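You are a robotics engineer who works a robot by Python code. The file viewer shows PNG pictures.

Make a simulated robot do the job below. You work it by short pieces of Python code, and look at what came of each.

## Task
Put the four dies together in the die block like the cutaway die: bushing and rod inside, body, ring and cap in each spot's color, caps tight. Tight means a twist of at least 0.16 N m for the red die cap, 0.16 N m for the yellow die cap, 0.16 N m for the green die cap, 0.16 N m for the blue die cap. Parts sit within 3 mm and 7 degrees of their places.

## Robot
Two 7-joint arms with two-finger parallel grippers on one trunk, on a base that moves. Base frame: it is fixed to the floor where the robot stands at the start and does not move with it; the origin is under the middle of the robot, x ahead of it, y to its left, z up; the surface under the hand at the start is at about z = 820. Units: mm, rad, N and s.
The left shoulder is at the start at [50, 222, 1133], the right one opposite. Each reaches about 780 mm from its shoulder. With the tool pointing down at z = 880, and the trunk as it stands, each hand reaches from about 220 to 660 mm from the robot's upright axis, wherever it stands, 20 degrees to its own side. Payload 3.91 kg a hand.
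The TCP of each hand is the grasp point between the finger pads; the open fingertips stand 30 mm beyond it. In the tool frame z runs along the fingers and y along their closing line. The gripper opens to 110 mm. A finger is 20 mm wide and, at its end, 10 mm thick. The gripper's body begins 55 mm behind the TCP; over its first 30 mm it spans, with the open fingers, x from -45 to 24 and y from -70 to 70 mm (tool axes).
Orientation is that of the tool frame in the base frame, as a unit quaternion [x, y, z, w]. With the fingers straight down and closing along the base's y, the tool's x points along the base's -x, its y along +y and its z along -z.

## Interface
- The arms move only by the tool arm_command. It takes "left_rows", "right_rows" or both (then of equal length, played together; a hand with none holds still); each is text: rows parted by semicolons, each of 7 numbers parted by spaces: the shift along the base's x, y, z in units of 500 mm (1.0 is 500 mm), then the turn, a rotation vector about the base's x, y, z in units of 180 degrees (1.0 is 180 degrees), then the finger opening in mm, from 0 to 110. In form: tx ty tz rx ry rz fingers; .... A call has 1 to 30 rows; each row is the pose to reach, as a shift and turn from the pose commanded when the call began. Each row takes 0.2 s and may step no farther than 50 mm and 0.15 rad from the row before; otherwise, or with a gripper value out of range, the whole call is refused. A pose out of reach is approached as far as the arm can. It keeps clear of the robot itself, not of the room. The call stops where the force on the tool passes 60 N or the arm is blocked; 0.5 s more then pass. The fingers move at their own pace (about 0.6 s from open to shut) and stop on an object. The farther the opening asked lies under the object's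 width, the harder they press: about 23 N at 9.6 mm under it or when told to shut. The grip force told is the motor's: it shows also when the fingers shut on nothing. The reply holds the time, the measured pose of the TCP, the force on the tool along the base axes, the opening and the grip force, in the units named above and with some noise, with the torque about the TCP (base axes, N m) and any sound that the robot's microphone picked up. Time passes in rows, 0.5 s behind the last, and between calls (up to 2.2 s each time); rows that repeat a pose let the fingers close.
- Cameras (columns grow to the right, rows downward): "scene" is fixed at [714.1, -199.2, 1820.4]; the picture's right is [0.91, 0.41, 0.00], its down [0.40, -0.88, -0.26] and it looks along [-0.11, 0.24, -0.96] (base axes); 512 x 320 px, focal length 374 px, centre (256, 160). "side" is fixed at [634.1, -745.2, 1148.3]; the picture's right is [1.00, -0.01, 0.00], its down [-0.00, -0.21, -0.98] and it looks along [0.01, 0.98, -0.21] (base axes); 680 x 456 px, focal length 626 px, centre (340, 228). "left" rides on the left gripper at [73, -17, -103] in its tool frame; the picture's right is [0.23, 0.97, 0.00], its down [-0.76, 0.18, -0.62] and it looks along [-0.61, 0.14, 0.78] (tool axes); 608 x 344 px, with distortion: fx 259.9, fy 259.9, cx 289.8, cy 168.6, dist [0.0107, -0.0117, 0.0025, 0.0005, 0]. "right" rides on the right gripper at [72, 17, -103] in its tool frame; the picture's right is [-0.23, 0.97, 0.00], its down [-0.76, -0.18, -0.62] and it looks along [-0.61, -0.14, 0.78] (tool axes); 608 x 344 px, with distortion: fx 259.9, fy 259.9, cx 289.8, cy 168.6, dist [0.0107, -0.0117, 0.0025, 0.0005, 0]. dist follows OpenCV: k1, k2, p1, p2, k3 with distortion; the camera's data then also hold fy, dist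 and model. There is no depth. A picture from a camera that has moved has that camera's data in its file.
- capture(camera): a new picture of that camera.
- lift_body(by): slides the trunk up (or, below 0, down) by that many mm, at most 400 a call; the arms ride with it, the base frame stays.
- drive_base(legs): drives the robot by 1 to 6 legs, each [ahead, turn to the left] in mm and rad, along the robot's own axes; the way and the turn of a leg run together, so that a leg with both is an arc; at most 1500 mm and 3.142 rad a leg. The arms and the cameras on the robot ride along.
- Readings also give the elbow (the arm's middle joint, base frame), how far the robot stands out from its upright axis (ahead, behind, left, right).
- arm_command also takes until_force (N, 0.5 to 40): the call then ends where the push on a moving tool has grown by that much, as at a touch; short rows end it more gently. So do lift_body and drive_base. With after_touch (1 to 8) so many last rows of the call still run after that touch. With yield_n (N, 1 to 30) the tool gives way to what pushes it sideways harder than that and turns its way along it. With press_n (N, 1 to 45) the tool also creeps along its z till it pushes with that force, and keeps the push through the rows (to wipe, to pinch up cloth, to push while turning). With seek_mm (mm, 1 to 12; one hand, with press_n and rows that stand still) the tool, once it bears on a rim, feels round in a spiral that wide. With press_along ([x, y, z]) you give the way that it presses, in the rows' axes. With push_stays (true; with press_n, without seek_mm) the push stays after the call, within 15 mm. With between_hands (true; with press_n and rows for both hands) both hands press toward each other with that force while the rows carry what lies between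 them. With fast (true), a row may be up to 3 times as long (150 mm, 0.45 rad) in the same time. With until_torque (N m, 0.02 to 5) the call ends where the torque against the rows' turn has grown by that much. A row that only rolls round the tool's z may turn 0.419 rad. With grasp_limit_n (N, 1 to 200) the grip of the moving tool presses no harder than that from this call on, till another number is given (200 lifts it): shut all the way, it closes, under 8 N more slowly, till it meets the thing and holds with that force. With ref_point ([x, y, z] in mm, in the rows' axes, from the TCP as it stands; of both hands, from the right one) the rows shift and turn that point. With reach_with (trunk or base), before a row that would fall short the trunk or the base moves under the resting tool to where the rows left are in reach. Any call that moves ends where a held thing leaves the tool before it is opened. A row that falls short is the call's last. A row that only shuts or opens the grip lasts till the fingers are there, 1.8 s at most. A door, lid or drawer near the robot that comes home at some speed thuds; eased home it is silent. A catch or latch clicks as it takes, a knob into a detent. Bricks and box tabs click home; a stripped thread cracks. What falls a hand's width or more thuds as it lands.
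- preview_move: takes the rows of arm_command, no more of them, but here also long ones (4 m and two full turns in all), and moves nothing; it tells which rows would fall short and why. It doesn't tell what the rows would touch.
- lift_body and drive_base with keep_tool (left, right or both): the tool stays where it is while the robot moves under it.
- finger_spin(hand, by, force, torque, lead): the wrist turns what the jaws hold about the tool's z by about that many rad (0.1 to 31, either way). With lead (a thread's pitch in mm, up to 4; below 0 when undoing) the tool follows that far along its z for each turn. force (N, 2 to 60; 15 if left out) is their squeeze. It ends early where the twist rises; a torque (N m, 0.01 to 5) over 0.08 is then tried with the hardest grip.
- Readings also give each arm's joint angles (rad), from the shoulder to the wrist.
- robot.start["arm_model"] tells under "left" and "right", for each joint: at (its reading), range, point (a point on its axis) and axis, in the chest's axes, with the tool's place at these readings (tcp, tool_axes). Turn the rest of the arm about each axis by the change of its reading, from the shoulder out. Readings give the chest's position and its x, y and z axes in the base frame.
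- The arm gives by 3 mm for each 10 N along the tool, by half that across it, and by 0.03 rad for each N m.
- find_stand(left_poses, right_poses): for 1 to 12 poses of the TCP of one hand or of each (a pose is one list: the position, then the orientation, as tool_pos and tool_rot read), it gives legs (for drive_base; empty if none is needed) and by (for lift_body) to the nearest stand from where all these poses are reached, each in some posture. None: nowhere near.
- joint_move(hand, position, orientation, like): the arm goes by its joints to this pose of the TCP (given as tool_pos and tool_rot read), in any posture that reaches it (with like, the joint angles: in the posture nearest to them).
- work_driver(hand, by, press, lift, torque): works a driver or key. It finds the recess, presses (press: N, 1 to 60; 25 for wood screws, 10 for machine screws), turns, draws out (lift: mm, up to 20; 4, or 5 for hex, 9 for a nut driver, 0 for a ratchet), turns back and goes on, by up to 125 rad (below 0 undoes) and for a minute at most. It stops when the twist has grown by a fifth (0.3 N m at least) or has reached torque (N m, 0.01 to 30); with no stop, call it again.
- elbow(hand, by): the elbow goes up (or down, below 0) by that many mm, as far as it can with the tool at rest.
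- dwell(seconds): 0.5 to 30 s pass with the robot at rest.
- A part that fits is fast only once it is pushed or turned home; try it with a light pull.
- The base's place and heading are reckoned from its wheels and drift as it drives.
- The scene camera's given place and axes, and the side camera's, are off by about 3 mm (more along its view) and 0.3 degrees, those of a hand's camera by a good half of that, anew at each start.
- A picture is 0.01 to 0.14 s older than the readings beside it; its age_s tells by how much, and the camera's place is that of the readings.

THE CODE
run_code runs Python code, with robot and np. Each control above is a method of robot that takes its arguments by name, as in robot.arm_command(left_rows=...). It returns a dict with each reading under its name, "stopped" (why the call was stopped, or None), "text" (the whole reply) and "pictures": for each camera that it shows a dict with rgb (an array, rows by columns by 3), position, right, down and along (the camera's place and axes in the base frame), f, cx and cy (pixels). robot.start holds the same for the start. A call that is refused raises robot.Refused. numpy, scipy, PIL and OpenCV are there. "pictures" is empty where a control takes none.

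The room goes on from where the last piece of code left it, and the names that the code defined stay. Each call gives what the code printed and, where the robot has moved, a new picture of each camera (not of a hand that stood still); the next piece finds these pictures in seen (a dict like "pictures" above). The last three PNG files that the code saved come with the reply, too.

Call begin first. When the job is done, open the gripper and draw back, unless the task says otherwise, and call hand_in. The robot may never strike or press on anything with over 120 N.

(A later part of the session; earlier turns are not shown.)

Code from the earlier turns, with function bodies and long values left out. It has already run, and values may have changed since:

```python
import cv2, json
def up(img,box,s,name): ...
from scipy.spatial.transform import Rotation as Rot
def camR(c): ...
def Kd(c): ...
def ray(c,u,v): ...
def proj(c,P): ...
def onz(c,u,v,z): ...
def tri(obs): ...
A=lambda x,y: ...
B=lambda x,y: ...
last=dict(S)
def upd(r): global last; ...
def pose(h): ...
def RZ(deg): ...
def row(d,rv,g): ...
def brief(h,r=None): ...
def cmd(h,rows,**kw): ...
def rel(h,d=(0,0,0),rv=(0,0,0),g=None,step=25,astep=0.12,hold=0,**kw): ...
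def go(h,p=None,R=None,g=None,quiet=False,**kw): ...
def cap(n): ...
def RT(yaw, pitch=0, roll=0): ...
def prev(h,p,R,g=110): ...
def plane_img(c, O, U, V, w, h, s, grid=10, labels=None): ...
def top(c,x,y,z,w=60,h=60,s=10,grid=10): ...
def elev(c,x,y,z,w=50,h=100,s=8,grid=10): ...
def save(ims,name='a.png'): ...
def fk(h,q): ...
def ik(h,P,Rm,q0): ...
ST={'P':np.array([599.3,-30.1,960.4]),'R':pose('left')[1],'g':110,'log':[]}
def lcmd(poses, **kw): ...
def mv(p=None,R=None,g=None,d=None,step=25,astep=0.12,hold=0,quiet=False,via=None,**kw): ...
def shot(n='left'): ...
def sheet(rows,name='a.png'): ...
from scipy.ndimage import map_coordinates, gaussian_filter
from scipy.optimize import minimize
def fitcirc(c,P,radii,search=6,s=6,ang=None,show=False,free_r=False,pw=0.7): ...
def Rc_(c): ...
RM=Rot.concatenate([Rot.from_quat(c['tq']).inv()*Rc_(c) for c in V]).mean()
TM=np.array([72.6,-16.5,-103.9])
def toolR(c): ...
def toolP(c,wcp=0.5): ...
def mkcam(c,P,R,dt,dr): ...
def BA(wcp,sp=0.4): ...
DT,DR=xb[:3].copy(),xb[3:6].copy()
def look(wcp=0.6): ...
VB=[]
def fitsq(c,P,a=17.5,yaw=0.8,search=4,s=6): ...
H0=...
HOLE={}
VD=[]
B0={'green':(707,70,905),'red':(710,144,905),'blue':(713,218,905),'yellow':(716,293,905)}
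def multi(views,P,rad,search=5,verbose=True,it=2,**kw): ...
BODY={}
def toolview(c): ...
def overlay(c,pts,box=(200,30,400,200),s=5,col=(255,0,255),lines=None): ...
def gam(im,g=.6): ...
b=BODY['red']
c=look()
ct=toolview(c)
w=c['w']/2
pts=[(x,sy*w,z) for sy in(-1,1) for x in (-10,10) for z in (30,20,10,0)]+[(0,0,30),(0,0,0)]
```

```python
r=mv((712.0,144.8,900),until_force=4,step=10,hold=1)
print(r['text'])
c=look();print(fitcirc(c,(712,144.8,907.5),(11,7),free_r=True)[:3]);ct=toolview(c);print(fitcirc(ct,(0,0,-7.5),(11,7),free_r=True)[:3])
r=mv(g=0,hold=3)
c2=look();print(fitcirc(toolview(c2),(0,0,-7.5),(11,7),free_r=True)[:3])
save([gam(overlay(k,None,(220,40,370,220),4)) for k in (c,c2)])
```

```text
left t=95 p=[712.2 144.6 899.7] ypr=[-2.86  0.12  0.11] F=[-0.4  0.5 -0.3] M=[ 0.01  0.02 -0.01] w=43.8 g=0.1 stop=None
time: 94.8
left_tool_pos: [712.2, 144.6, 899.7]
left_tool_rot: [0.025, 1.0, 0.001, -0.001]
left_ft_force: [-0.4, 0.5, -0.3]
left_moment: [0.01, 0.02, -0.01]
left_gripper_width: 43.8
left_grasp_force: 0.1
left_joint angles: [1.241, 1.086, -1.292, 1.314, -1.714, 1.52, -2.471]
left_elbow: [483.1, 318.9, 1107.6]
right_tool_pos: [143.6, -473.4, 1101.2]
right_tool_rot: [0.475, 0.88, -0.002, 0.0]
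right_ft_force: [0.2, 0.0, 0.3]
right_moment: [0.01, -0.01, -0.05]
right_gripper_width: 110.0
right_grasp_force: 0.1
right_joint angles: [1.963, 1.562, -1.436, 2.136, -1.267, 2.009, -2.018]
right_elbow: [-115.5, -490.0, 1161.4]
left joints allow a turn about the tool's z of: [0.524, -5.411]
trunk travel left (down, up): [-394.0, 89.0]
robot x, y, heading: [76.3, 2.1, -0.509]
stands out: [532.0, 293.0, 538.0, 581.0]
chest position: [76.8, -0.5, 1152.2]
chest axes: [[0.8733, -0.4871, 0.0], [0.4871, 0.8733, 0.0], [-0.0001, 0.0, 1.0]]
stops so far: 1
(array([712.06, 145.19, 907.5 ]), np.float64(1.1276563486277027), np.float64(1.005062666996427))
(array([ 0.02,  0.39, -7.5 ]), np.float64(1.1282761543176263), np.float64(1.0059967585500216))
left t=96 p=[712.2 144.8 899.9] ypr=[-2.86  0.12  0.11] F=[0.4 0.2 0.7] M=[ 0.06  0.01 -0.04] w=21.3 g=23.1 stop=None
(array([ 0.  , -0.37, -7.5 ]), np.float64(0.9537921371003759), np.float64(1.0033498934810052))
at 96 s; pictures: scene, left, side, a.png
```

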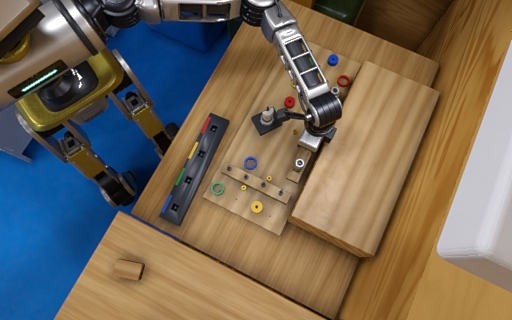

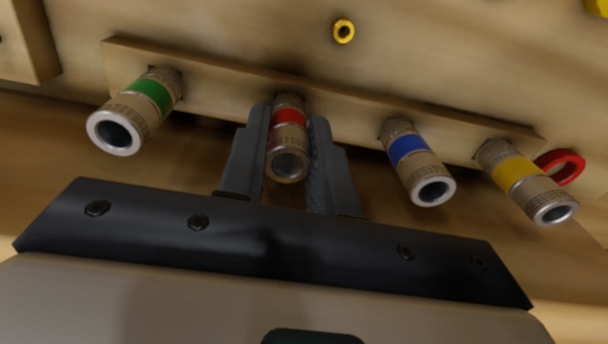

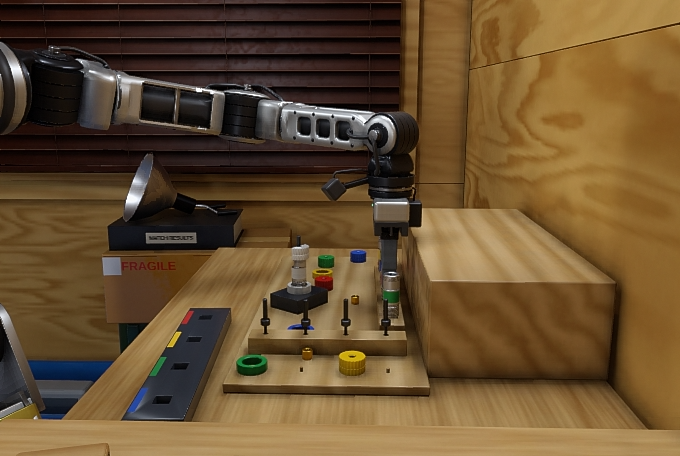

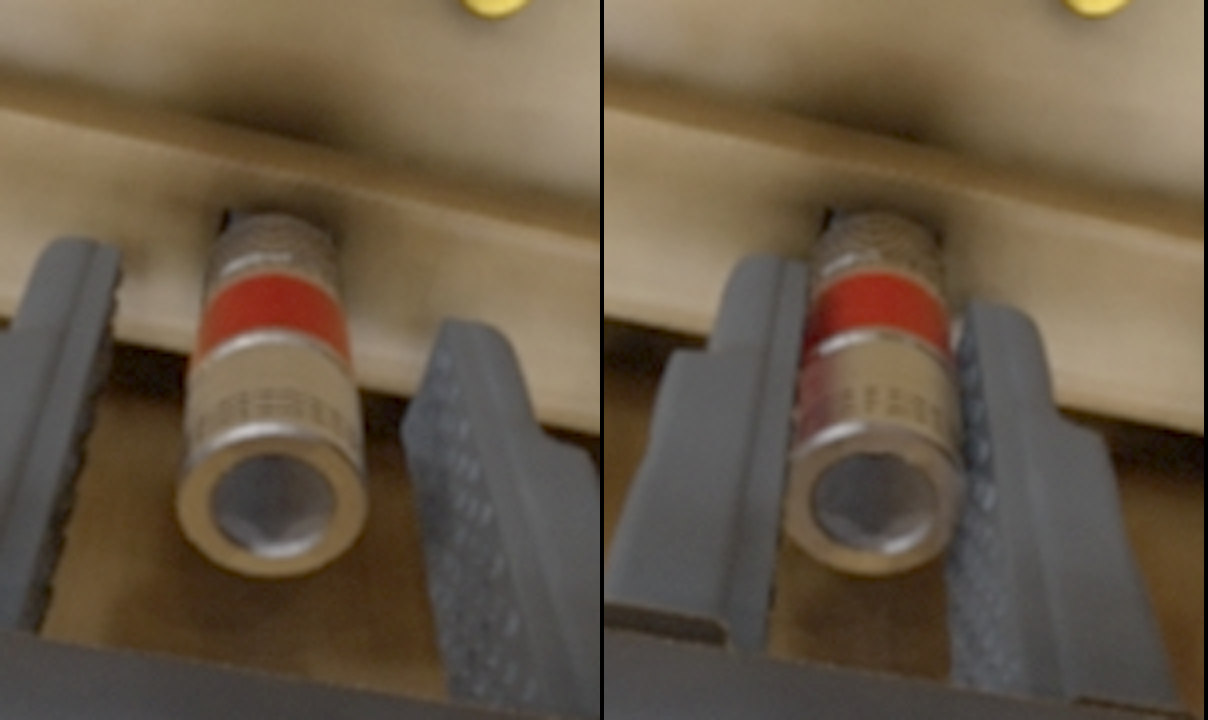

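```python
r=mv(d=(0,0,25),step=5,until_force=8)
r=mv(d=(0,0,45))
r=mv((660,60,1030),RZ(0.72))
c=look();ct=toolview(c);print(fitcirc(ct,(0,0,-7.5),(11,7),free_r=True)[:3])
s2=cap('side')
save([gam(overlay(ct,[(x,y,69.5) for x in(-8,8) for y in (-8,8)],(240,60,340,200),7)),elev(s2,665,57,995,50,110,8)])
```

```text
left t=97 p=[711.2 145.5 925.2] ypr=[-2.86  0.11 -0.  ] F=[-0.7 -0.3 -1.9] M=[ 0.   -0.01  0.01] w=21.3 g=23.2 stop=None
left t=98 p=[711.3 144.8 969.7] ypr=[-2.98  0.11 -0.  ] F=[-0.2 -0.3 -3.2] M=[-0.02 -0.01  0.01] w=21.3 g=22.7 stop=None
left t=100 p=[ 660.2   59.6 1030.4] ypr=[ 0.23 -0.12  0.23] F=[ 1.1  0.  -1.6] M=[0.02 0.01 0.  ] w=21.3 g=22.9 stop=None
(array([ 0.12, -0.16, -7.5 ]), np.float64(1.0902355028099588), np.float64(1.0026996745198469))
at 100 s; pictures: scene, left, side, a.png
```

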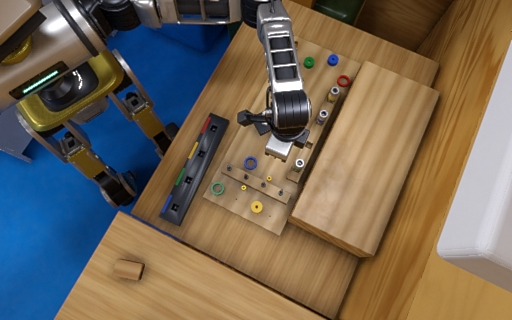

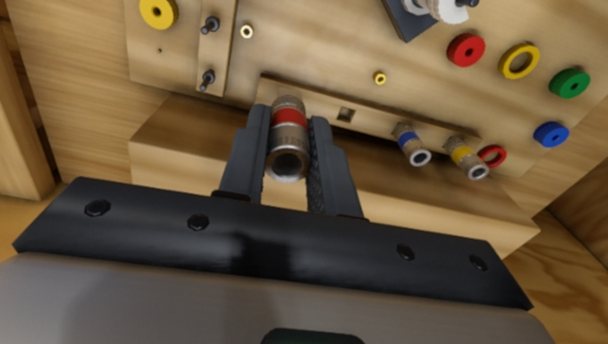

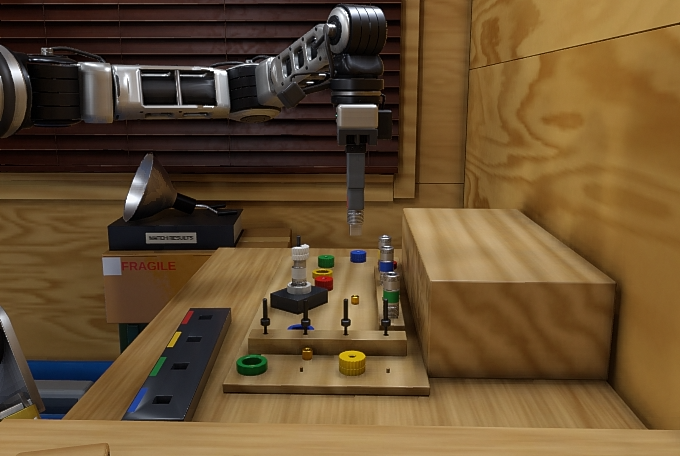

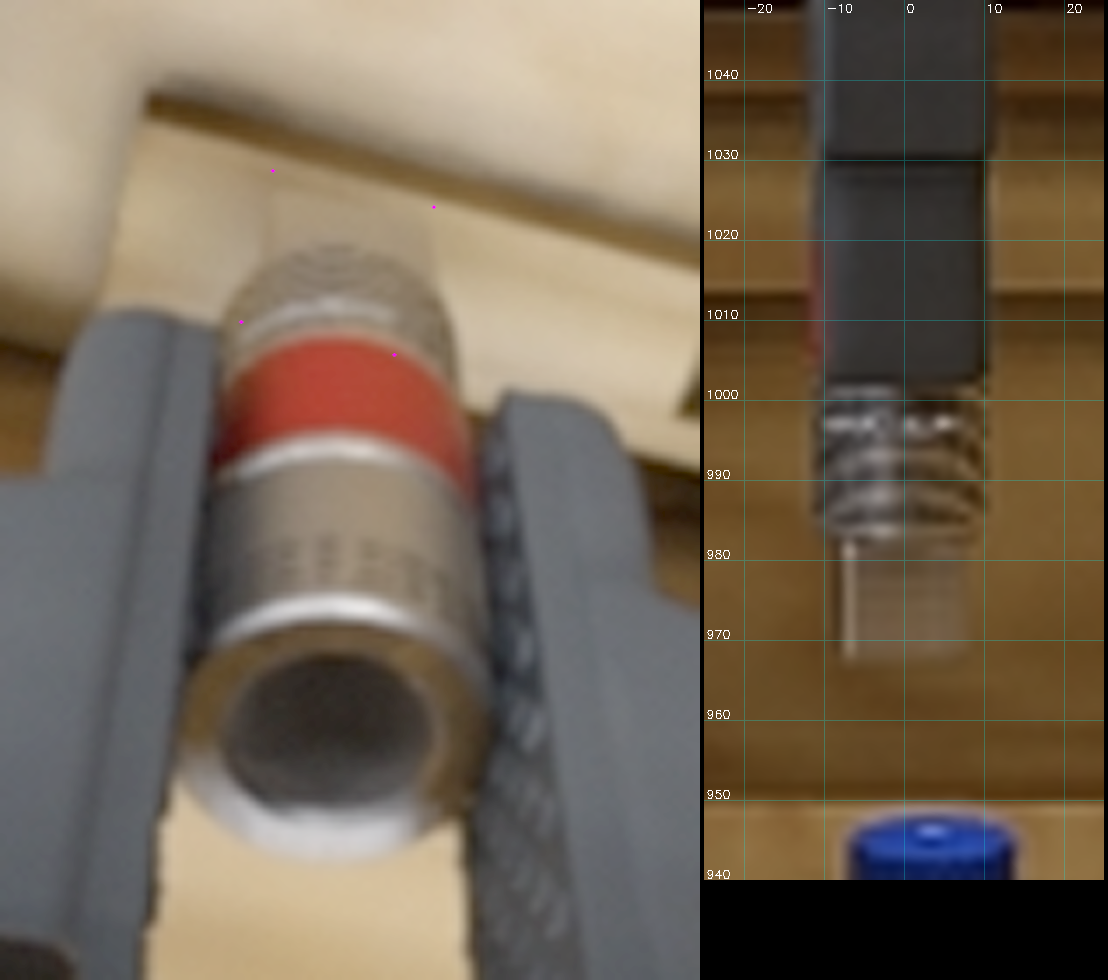

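```python
h=HOLE['red']
mv((500,60,1010),quiet=True)
mv((h[0],h[1],960),hold=1)
c1=look();print(fitsq(c1,(h[0],h[1],841)))
mv((h[0],h[1],930),hold=1)
c2=look();print(fitsq(c2,(h[0],h[1],841)))
mv((h[0],h[1],914),hold=1,step=8)
c3=look()
def sq(P,a,yaw=0.72): return [np.array(P)+Rot.from_euler('z',yaw,degrees=True).apply([x*a/2,y*a/2,0]) for x in(-1,1) for y in(-1,1)]
save([gam(overlay(k,sq((h[0],h[1],841),17)+sq(k['P']+k['R'].apply([0,0,66]),16),(255,45,325,125),7)) for k in (c1,c2,c3)])
```

```text
left t=102 p=[451.4  84.2 960.2] ypr=[ 0.23 -0.23  0.11] F=[ 0.6  0.5 -2.2] M=[ 0.   -0.01 -0.03] w=21.3 g=23.4 stop=None
(array([451.89,  84.37, 841.  ]), np.float64(16.974512303744483))
left t=103 p=[451.3  84.6 930.4] ypr=[ 0.23 -0.12  0.23] F=[-0.6 -0.2 -1.4] M=[ 0.03  0.02 -0.01] w=21.3 g=23.0 stop=None
(array([451.47,  85.31, 841.  ]), np.float64(17.710779386822797))
left t=104 p=[452.2  86.2 914.4] ypr=[ 0.23 -0.12  0.23] F=[-0.4 -0.1 -1.2] M=[0.01 0.02 0.  ] w=21.3 g=23.4 stop=None
at 104 s; pictures: scene, left, side, a.png
```

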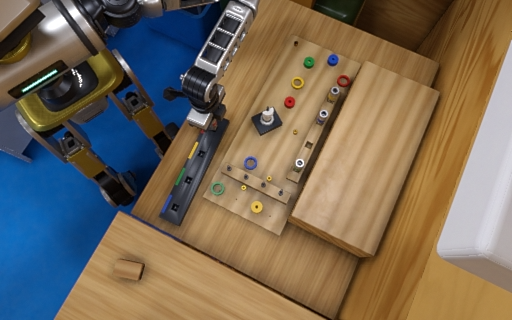

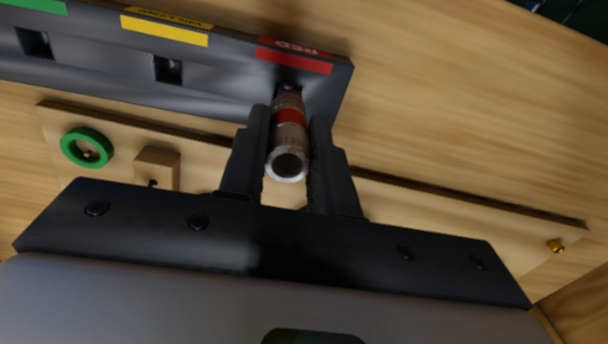

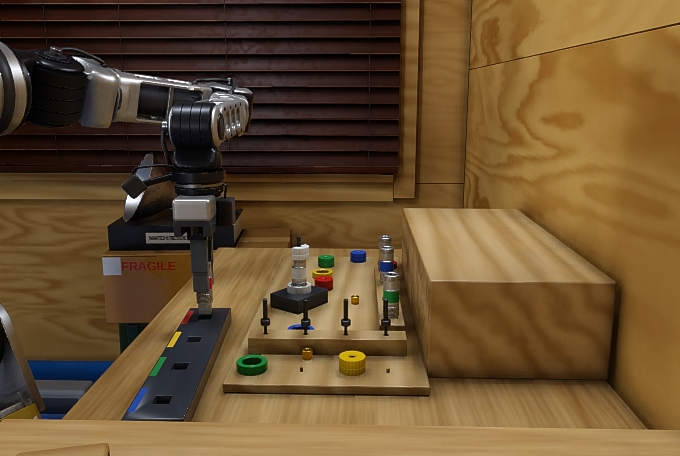

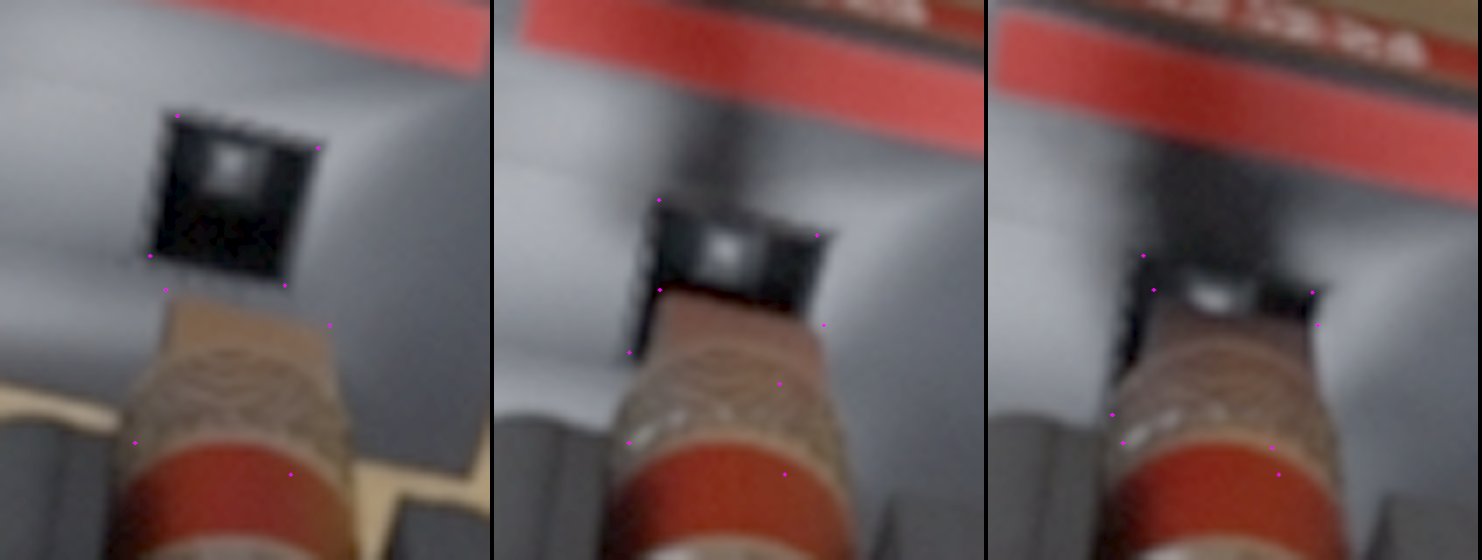

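```python
r=mv((h[0],h[1],886),step=2,until_force=5);print(r['text'])
c3=look();save(gam(overlay(c3,None,(235,55,345,200),6)))
```

```text
left t=107 p=[451.2  84.6 895. ] ypr=[ 0.23 -0.12  0.23] F=[ 0.6 -0.5  0.7] M=[-0.01  0.01  0.01] w=21.3 g=23.8 stop=stopped in row 13 (left hand): the force on the tool changed by as much as was asked; the commanded pose now lies on the row's line, as far along as the tool got
time: 107.2
left_tool_pos: [451.2, 84.6, 895.0]
left_tool_rot: [-0.002, 1.0, 0.002, 0.001]
left_ft_force: [0.6, -0.5, 0.7]
left_moment: [-0.01, 0.01, 0.01]
left_gripper_width: 21.3
left_grasp_force: 23.8
left_joint angles: [1.131, 1.299, -1.4, 2.405, -1.838, 1.491, -1.52]
left_elbow: [446.8, 369.9, 1113.8]
right_tool_pos: [143.5, -473.4, 1101.1]
right_tool_rot: [0.475, 0.88, -0.001, -0.001]
right_ft_force: [-0.3, 0.1, -0.5]
right_moment: [-0.02, 0.03, -0.02]
right_gripper_width: 110.0
right_grasp_force: 0.0
right_joint angles: [1.963, 1.562, -1.435, 2.135, -1.265, 2.011, -2.018]
right_elbow: [-115.4, -487.2, 1164.0]
left joints allow a turn about the tool's z of: [1.396, -4.538]
trunk travel left (down, up): [-395.0, 87.0]
robot x, y, heading: [76.3, 2.1, -0.51]
stands out: [336.0, 293.0, 565.0, 581.0]
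chest position: [77.5, 0.2, 1153.4]
chest axes: [[0.8733, -0.4871, 0.0001], [0.4871, 0.8733, 0.0001], [-0.0001, 0.0, 1.0]]
stops so far: 1
stopped in row 13 (left hand): the force on the tool changed by as much as was asked; the commanded pose now lies on the row's line, as far along as the tool got
at 107 s; pictures: scene, left, side, a.png
```

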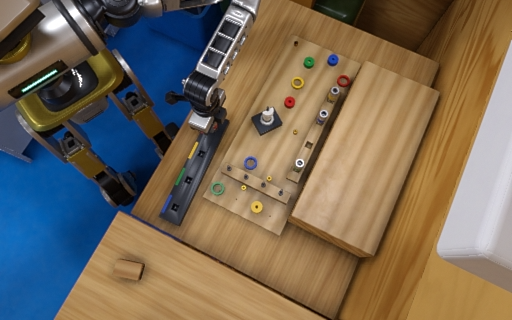

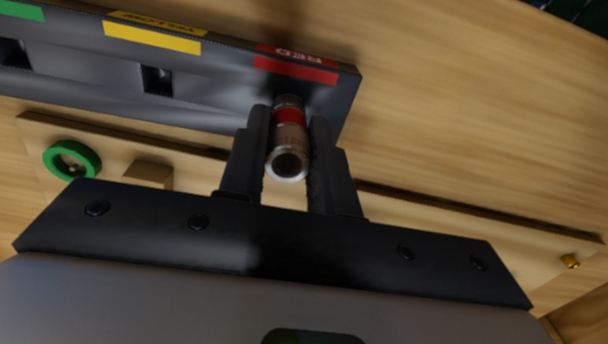

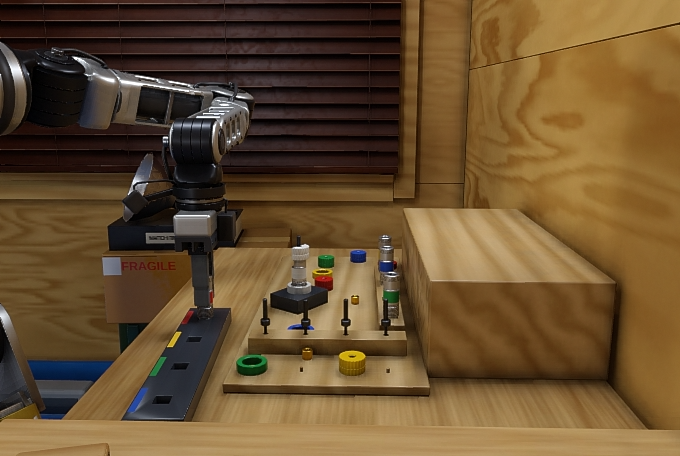

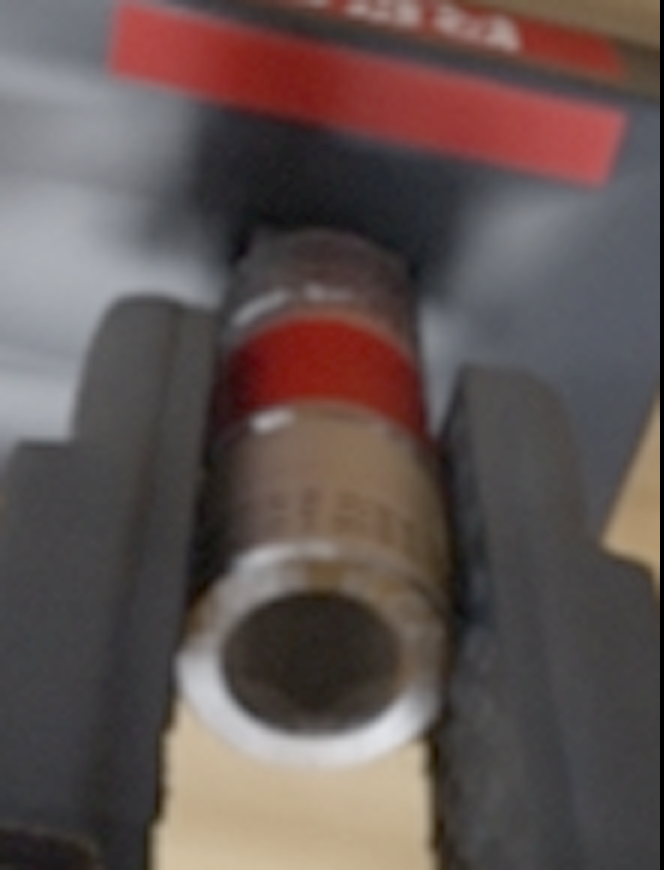

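```python
def lcmd(poses,**kw):
    P0,Ra=ST['P'].copy(),ST['R']
    rows=[row(P-P0,(R*Ra.inv()).as_rotvec(),g) for P,R,g in poses]
    r=robot.arm_command(left_rows='; '.join(rows),**kw); upd(r)
    ST['g']=poses[-1][2]
    p,R=pose('left')
    if r['stopped'] and "on the row's line" in r['text']:
        d=np.array(poses[-1][0])-P0;L=np.linalg.norm(d)
        t=np.clip((p-P0)@d/L**2,-1,1) if L>1e-6 else 0
        ST['P']=P0+t*d; ST['log']=[]; ST['reset']=False
        if np.linalg.norm((poses[-1][1]*Ra.inv()).as_rotvec())>1e-3: ST['R']=R
    elif r['stopped'] or 'commanded pose is now' in r['text'] or any(k in kw for k in('press_n','yield_n')):
        ST['P'],ST['R']=p,R; ST['log']=[]; ST['reset']=True
    else:
        ST['P'],ST['R']=np.array(poses[-1][0],float),poses[-1][1]; ST['reset']=False
        ST['log'].append((p-ST['P'],(R*ST['R'].inv()).as_rotvec()))
    return r
def resid(n=8): 
    L=ST['log'][-n:];return np.mean([l[0] for l in L],0),np.degrees(np.mean([l[1] for l in L],0)),len(L)
ST['P']=np.array([h[0],h[1],895.]);ST['R']=RZ(0.72)
mv(d=(0,0,-2),hold=3);mv(d=(0,0,-1),hold=3)
c=look();print(fitcirc(toolview(c),(0,0,-7.5),(11,7),free_r=True)[:3])
mv(d=(0,0,2.5),hold=2)
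mv(g=44,hold=2)
mv((None,None,960),step=12)
c=look();print(fitcirc(c,(h[0],h[1],902.5),(11,7),free_r=True)[:3],resid())
s2=cap('side')
save([elev(s2,458.9,77.8,885,50,110,8),elev(s2,584.4,158,895,50,110,8),gam(overlay(c,None,(235,25,345,170),6))])
```

```text
left t=108 p=[451.   84.8 895. ] ypr=[ 0.34 -0.23 -0.  ] F=[ 1.  -1.3  5.3] M=[-0.07  0.01  0.  ] w=21.3 g=22.7 stop=None
left t=109 p=[451.   84.8 895. ] ypr=[ 0.34 -0.23 -0.  ] F=[ 0.4 -1.8  4.6] M=[-0.07 -0.03  0.03] w=21.3 g=22.8 stop=None
(array([-0.25,  0.04, -7.5 ]), np.float64(1.4956852950834842), np.float64(0.997075682606527))
left t=110 p=[451.   84.9 895. ] ypr=[ 0.34 -0.23 -0.12] F=[ 1.  -2.   0.4] M=[-0.19 -0.04  0.02] w=21.3 g=22.8 stop=None
left t=111 p=[450.7  85.4 895.3] ypr=[ 0.57 -0.    0.23] F=[-0.3  0.6 -0.3] M=[0.03 0.   0.01] w=44.2 g=0.0 stop=None
left t=112 p=[451.1  86.7 958.5] ypr=[ 0.57 -0.12  0.23] F=[-0.3 -0.2 -0.9] M=[0.01 0.01 0.  ] w=44.2 g=0.0 stop=None
(array([451.71,  84.13, 902.5 ]), np.float64(2.4748831023920923), np.float64(0.9771235618752372)) (array([-0.92,  0.88,  0.96]), array([ 0.07, -0.16, -0.28]), 5)
at 112 s; pictures: scene, left, side, a.png
```

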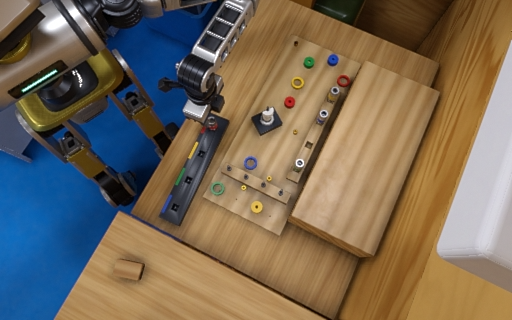

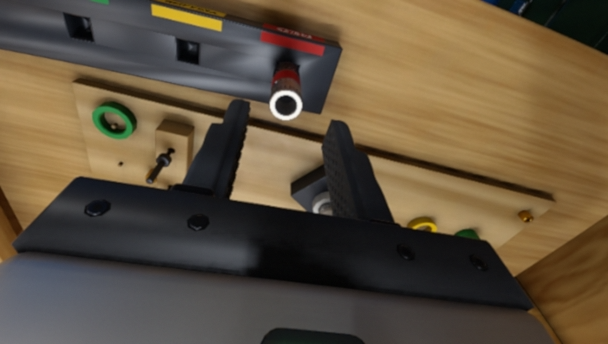

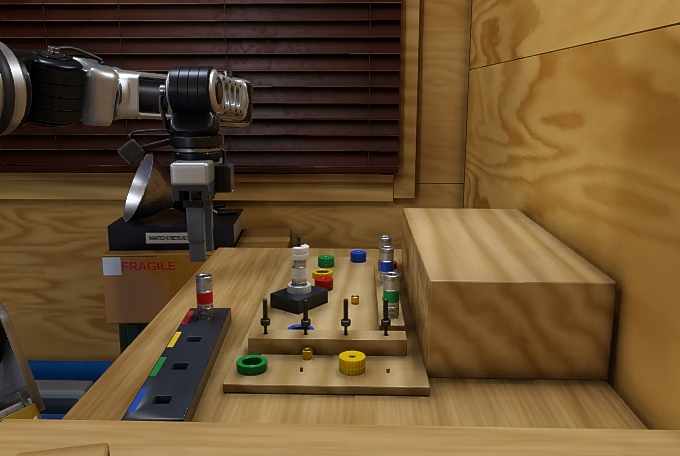

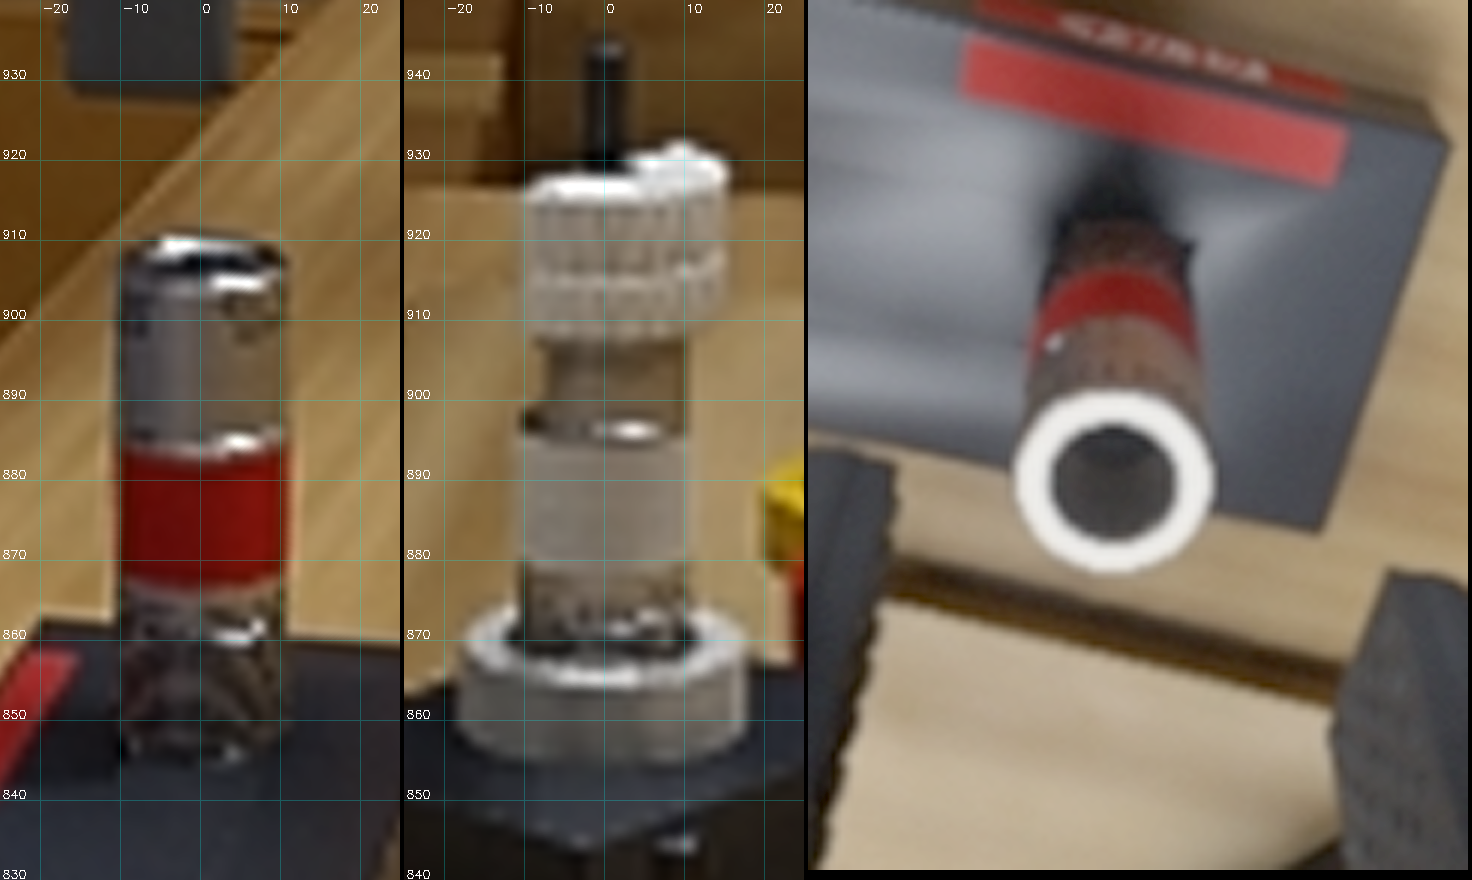

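```python
def pick_body(n):
    b=BODY[n].copy()
    mv((None,None,1000),quiet=True)
    mv((b[0],b[1],1000),RZ(-2.7),g=44,quiet=True)
    mv((b[0],b[1],950),hold=1,quiet=True)
    c=look();Q=fitcirc(c,b,(11,7),free_r=True)[0];print('seen',Q,b)
    assert np.linalg.norm(Q-b)<2
    b=(b+Q)/2
    r=mv((b[0],b[1],900),until_force=4,step=10,hold=1,quiet=True);assert not r['stopped']
    c=look();q=fitcirc(toolview(c),(0,0,-7.5),(11,7),free_r=True)[0];print('in tool',q)
    if np.linalg.norm(q[:2])>0.5:
        mv(d=ST['R'].apply([q[0],q[1],0]),hold=1,quiet=True)
    mv(g=0,hold=3)
    r=mv(d=(0,0,25),step=5,until_force=8,quiet=True);assert not r['stopped']
    mv((None,None,1030),quiet=True)
    c=look();print('held',fitcirc(toolview(c),(0,0,-7.5),(11,7),free_r=True)[0])
def hover_body(n):
    h=HOLE[n]
    mv((h[0],h[1],1030),RZ(0.9),quiet=True)
    mv((h[0],h[1],960),hold=1)
    c1=look();Q=fitsq(c1,(h[0],h[1],841))[0];print('hole',Q,h)
    assert np.linalg.norm(Q[:2]-h[:2])<2
    mv(((h[0]+Q[0])/2,(h[1]+Q[1])/2,914),hold=1,step=15)
    c3=look();print(resid())
    save([gam(overlay(k,sq((h[0],h[1],841),17)+sq(k['P']+k['R'].apply([0,0,66]),16),(255,45,325,125),7)) for k in (c1,c3)])
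pick_body('yellow');hover_body('yellow')
```

```text
seen [719.02 293.74 907.5 ] [719.26 295.05 907.5 ]
in tool [-0.34 -0.12 -7.5 ]
left t=121 p=[719.2 294.9 898.1] ypr=[-2.64  0.    0.11] F=[ 1.   0.1 -0.6] M=[0.01 0.01 0.01] w=21.4 g=23.1 stop=None
held [ 0.02  0.06 -7.5 ]
left t=128 p=[454.2   4.2 958.5] ypr=[ 0.69  0.12 -0.11] F=[ 0.1 -1.4 -2.1] M=[ 0.01  0.04 -0.02] w=21.4 g=23.0 stop=None
hole [452.6    3.97 841.  ] [452.91   3.93 840.65]
left t=130 p=[453.2   5.8 912.5] ypr=[ 0.69  0.   -0.11] F=[ 0.   0.8 -0.6] M=[0.01 0.01 0.01] w=21.4 g=22.9 stop=None
(array([ 0.24,  0.59, -1.03]), array([ 0.03, -0.  , -0.02]), 8)
at 130 s; pictures: scene, left, side, a.png
```

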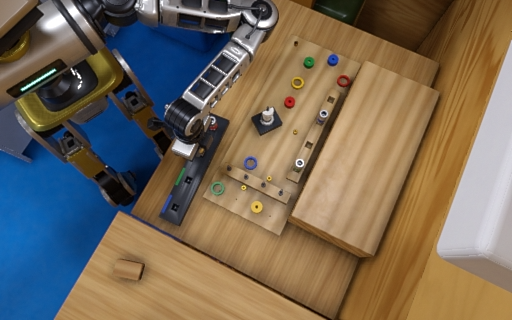

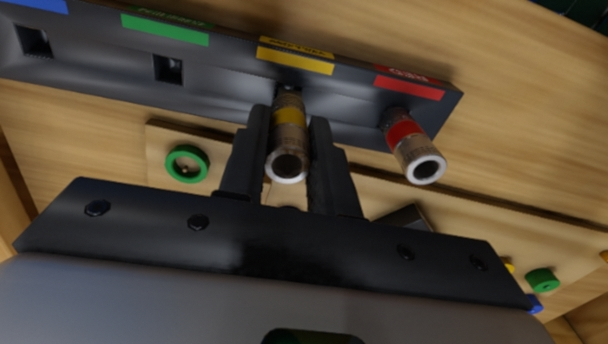

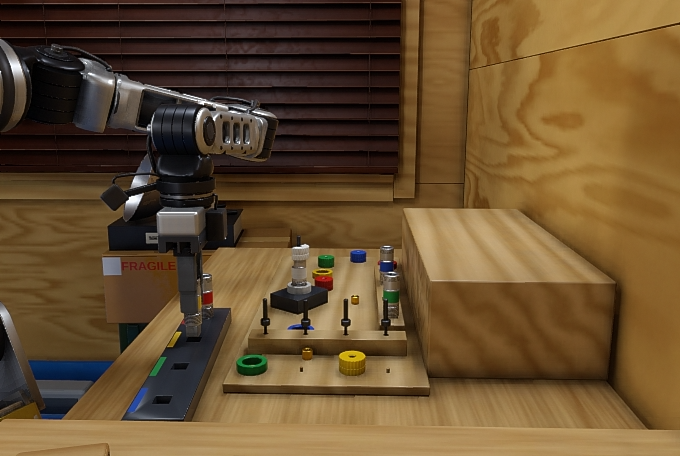

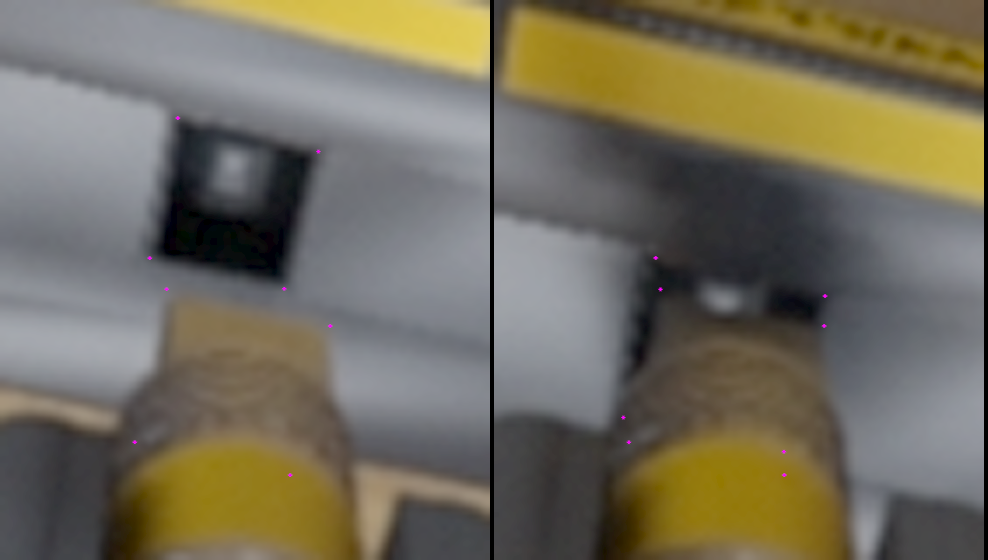

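```python
def sync(n=12,mn=4):
    L=ST['log'][-n:]
    if len(L)<mn: return
    m=np.mean([l[0] for l in L],0)
    ST['P']=ST['P']+m; ST['log']=[(l[0]-m,l[1]) for l in ST['log']]
    return m
def insert_body(n):
    r=mv((None,None,886),step=2,until_force=4)
    z=last['left_tool_pos'][2]
    assert z<897,z
    mv(d=(0,0,-1.5),hold=2);mv(d=(0,0,1.5),quiet=True)
    mv(g=44,hold=2,quiet=True)
    ST['log']=[]
    mv((None,None,925),step=12,quiet=True);mv((None,None,955),step=15,hold=1,quiet=True)
    c=look();print(n,'top',fitcirc(c,(*HOLE[n][:2],901.5),(11,7),free_r=True)[:3])
print(sync());h=HOLE['yellow'];mv((h[0],h[1],912),hold=1)
insert_body('yellow')
pick_body('green');print(sync());hover_body('green')
```

```text
[-0.18  0.91 -0.88]
left t=130 p=[453.7   3.7 912.6] ypr=[ 0.69  0.12 -0.11] F=[ 0.4  0.2 -1.8] M=[-0.04  0.02 -0.03] w=21.4 g=23.2 stop=None
left t=132 p=[453.7   2.7 906. ] ypr=[ 0.69  0.12 -0.11] F=[-0.1  0.1 -2.2] M=[0.   0.03 0.02] w=21.4 g=22.8 stop=stopped in row 5 (left hand): the force on the tool changed by as much as was asked; the commanded pose now lies on the row's line, as far along as the tool got
Traceback (most recent call last):
  File "code27", line 18, in <module>
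    insert_body('yellow')
    ~~~~~~~~~~~^^^^^^^^^^
  File "code27", line 11, in insert_body
    assert z<897,z
           ^^^^^
AssertionError: 906.0
at 132 s; pictures: scene, left, side
```

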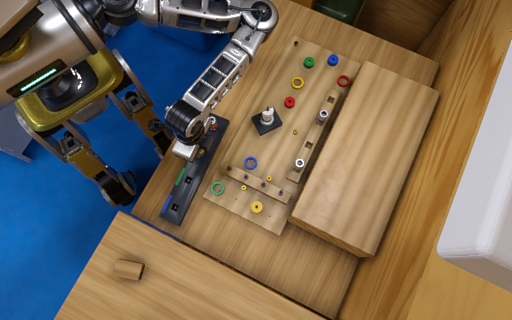

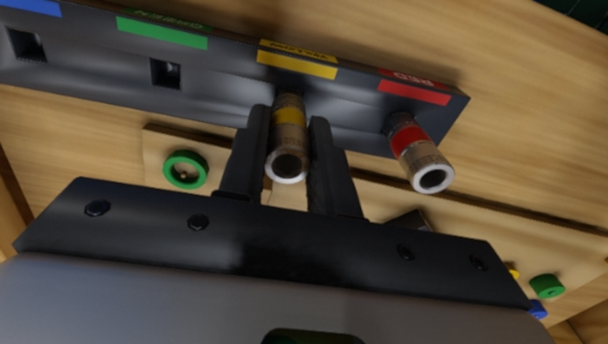

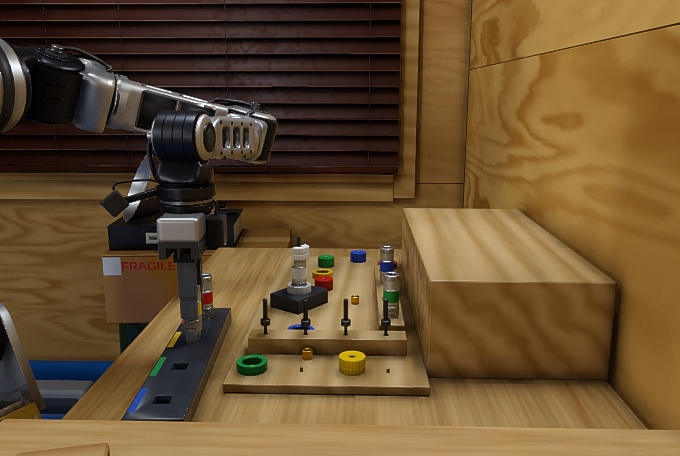

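```python
c1=look();print(ST['P'],c1['P'],fitcirc(toolview(c1),(0,0,-7.5),(11,7),free_r=True)[0])
for n in ('green','blue'): print(n,fitsq(c1,(*HOLE[n][:2],841)),HOLE[n])
print('red',fitcirc(c1,(*HOLE['red'][:2],901.5),(11,7),free_r=True)[0])
save([gam(top(c1,h[0],h[1],841,40,40,20,5),.5),gam(overlay(c1,None,(255,65,325,135),11),.5)])
```

```text
[452.91   3.93 906.  ] [453.17   3.57 905.81] [-0.79  0.25 -7.5 ]
green (array([454.41, -76.6 , 841.  ]), np.float64(17.392667220094026)) [453.83 -76.76 841.21]
blue (array([ 455.79, -156.87,  841.  ]), np.float64(16.925610881950103)) [ 454.88 -156.71  841.35]
red [452.38  84.31 901.5 ]
at 132 s; pictures: a.png
```

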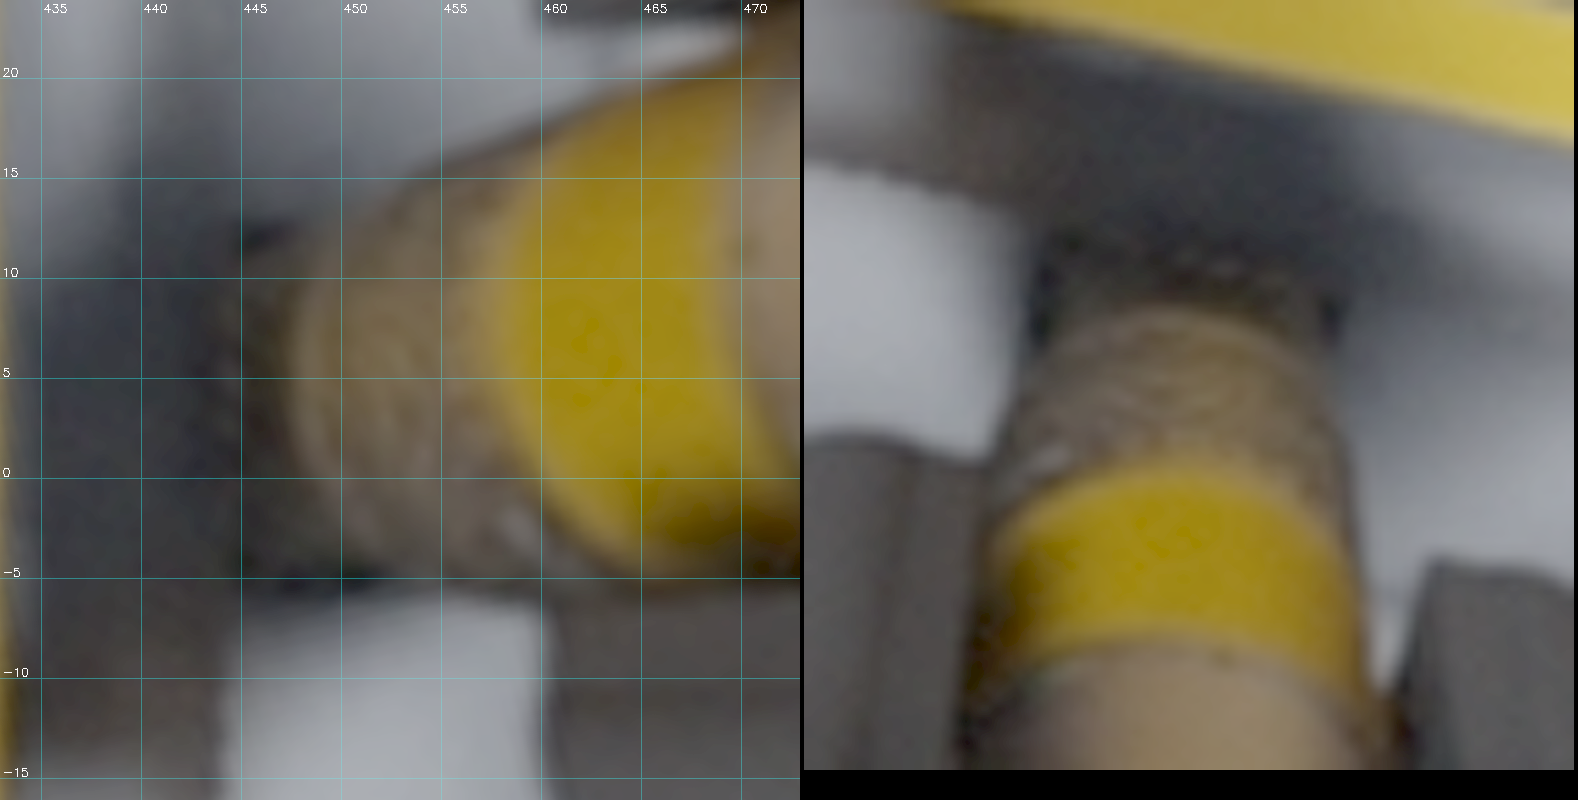

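```python
mv((None,None,950),step=10,hold=1)
c2=look();ct=toolview(c2);print(fitcirc(ct,(0,0,-7.5),(11,7),free_r=True)[:3],fitsq(c2,(h[0],h[1],841)))
s2=cap('side')
save([gam(overlay(c2,sq((h[0],h[1],841),17)+sq(c2['P']+c2['R'].apply([0,0,66]),16),(255,45,325,125),7)),gam(top(ct,0,0,66,40,40,14,5)),elev(s2,459,-1,920,50,110,6)])
```

```text
left t=133 p=[452.    3.5 949.5] ypr=[ 0.69  0.12 -0.11] F=[-0.2 -0.3 -0.7] M=[-0.03 -0.03  0.  ] w=21.4 g=22.8 stop=None
(array([-0.56,  0.18, -7.5 ]), np.float64(1.7285500723081237), np.float64(1.0070930218881893)) (array([452.62,   4.14, 841.  ]), np.float64(15.771671359353643))
at 133 s; pictures: scene, left, side, a.png
```

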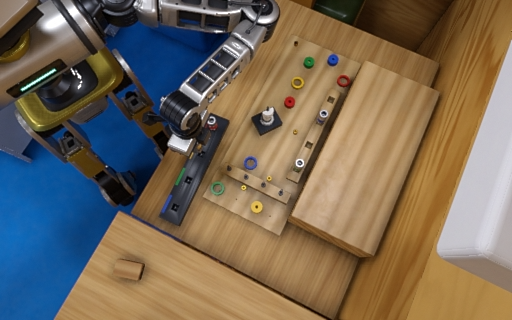

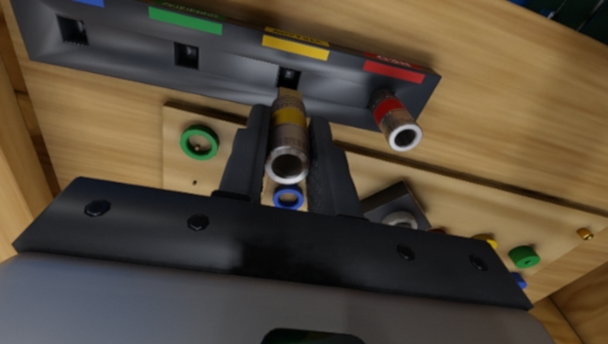

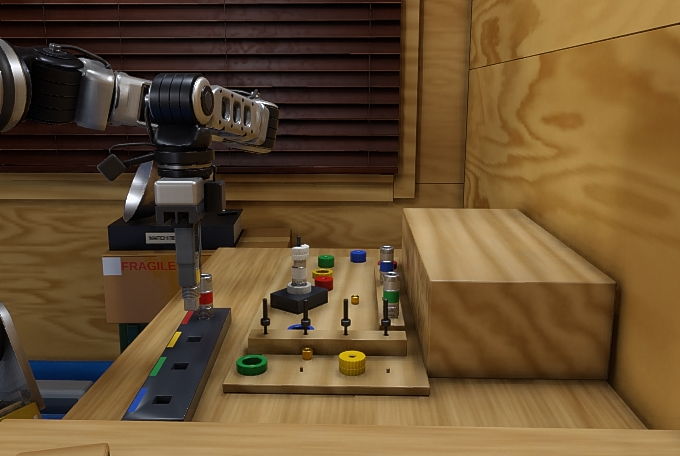

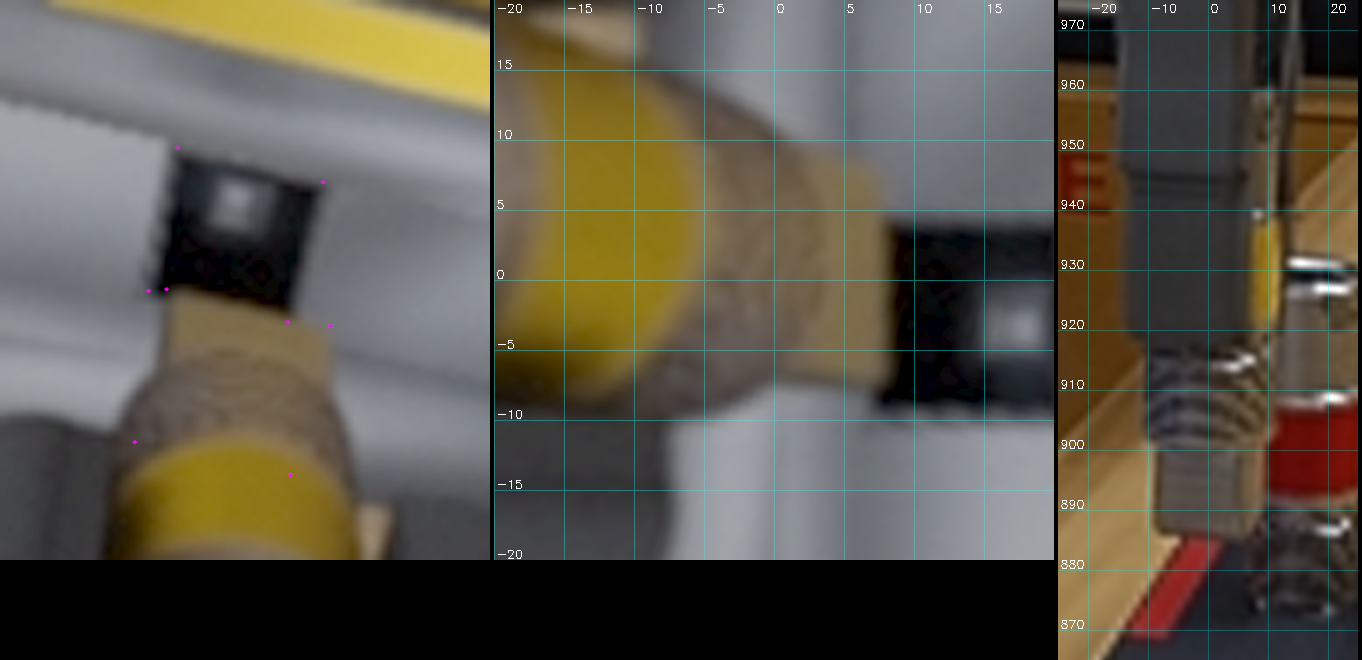

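```python
mv((454.0,3.9,910),step=12,hold=1)
r=mv((None,None,886),step=1.5,until_force=4)
c1=look();print(fitcirc(toolview(c1),(0,0,-7.5),(11,7),free_r=True)[0])
```

```text
left t=134 p=[452.7   4.6 910.9] ypr=[ 0.69  0.12 -0.11] F=[ 0.1 -0.1 -1.9] M=[-0.01 -0.02 -0.02] w=21.4 g=23.5 stop=None
left t=136 p=[453.4   3.5 906.3] ypr=[ 0.69  0.12 -0.11] F=[-0.3  0.2 -1.1] M=[0.   0.   0.03] w=21.4 g=22.7 stop=stopped in row 5 (left hand): the force on the tool changed by as much as was asked; the commanded pose now lies on the row's line, as far along as the tool got
[-0.79  0.25 -7.5 ]
at 136 s; pictures: scene, left, side
```

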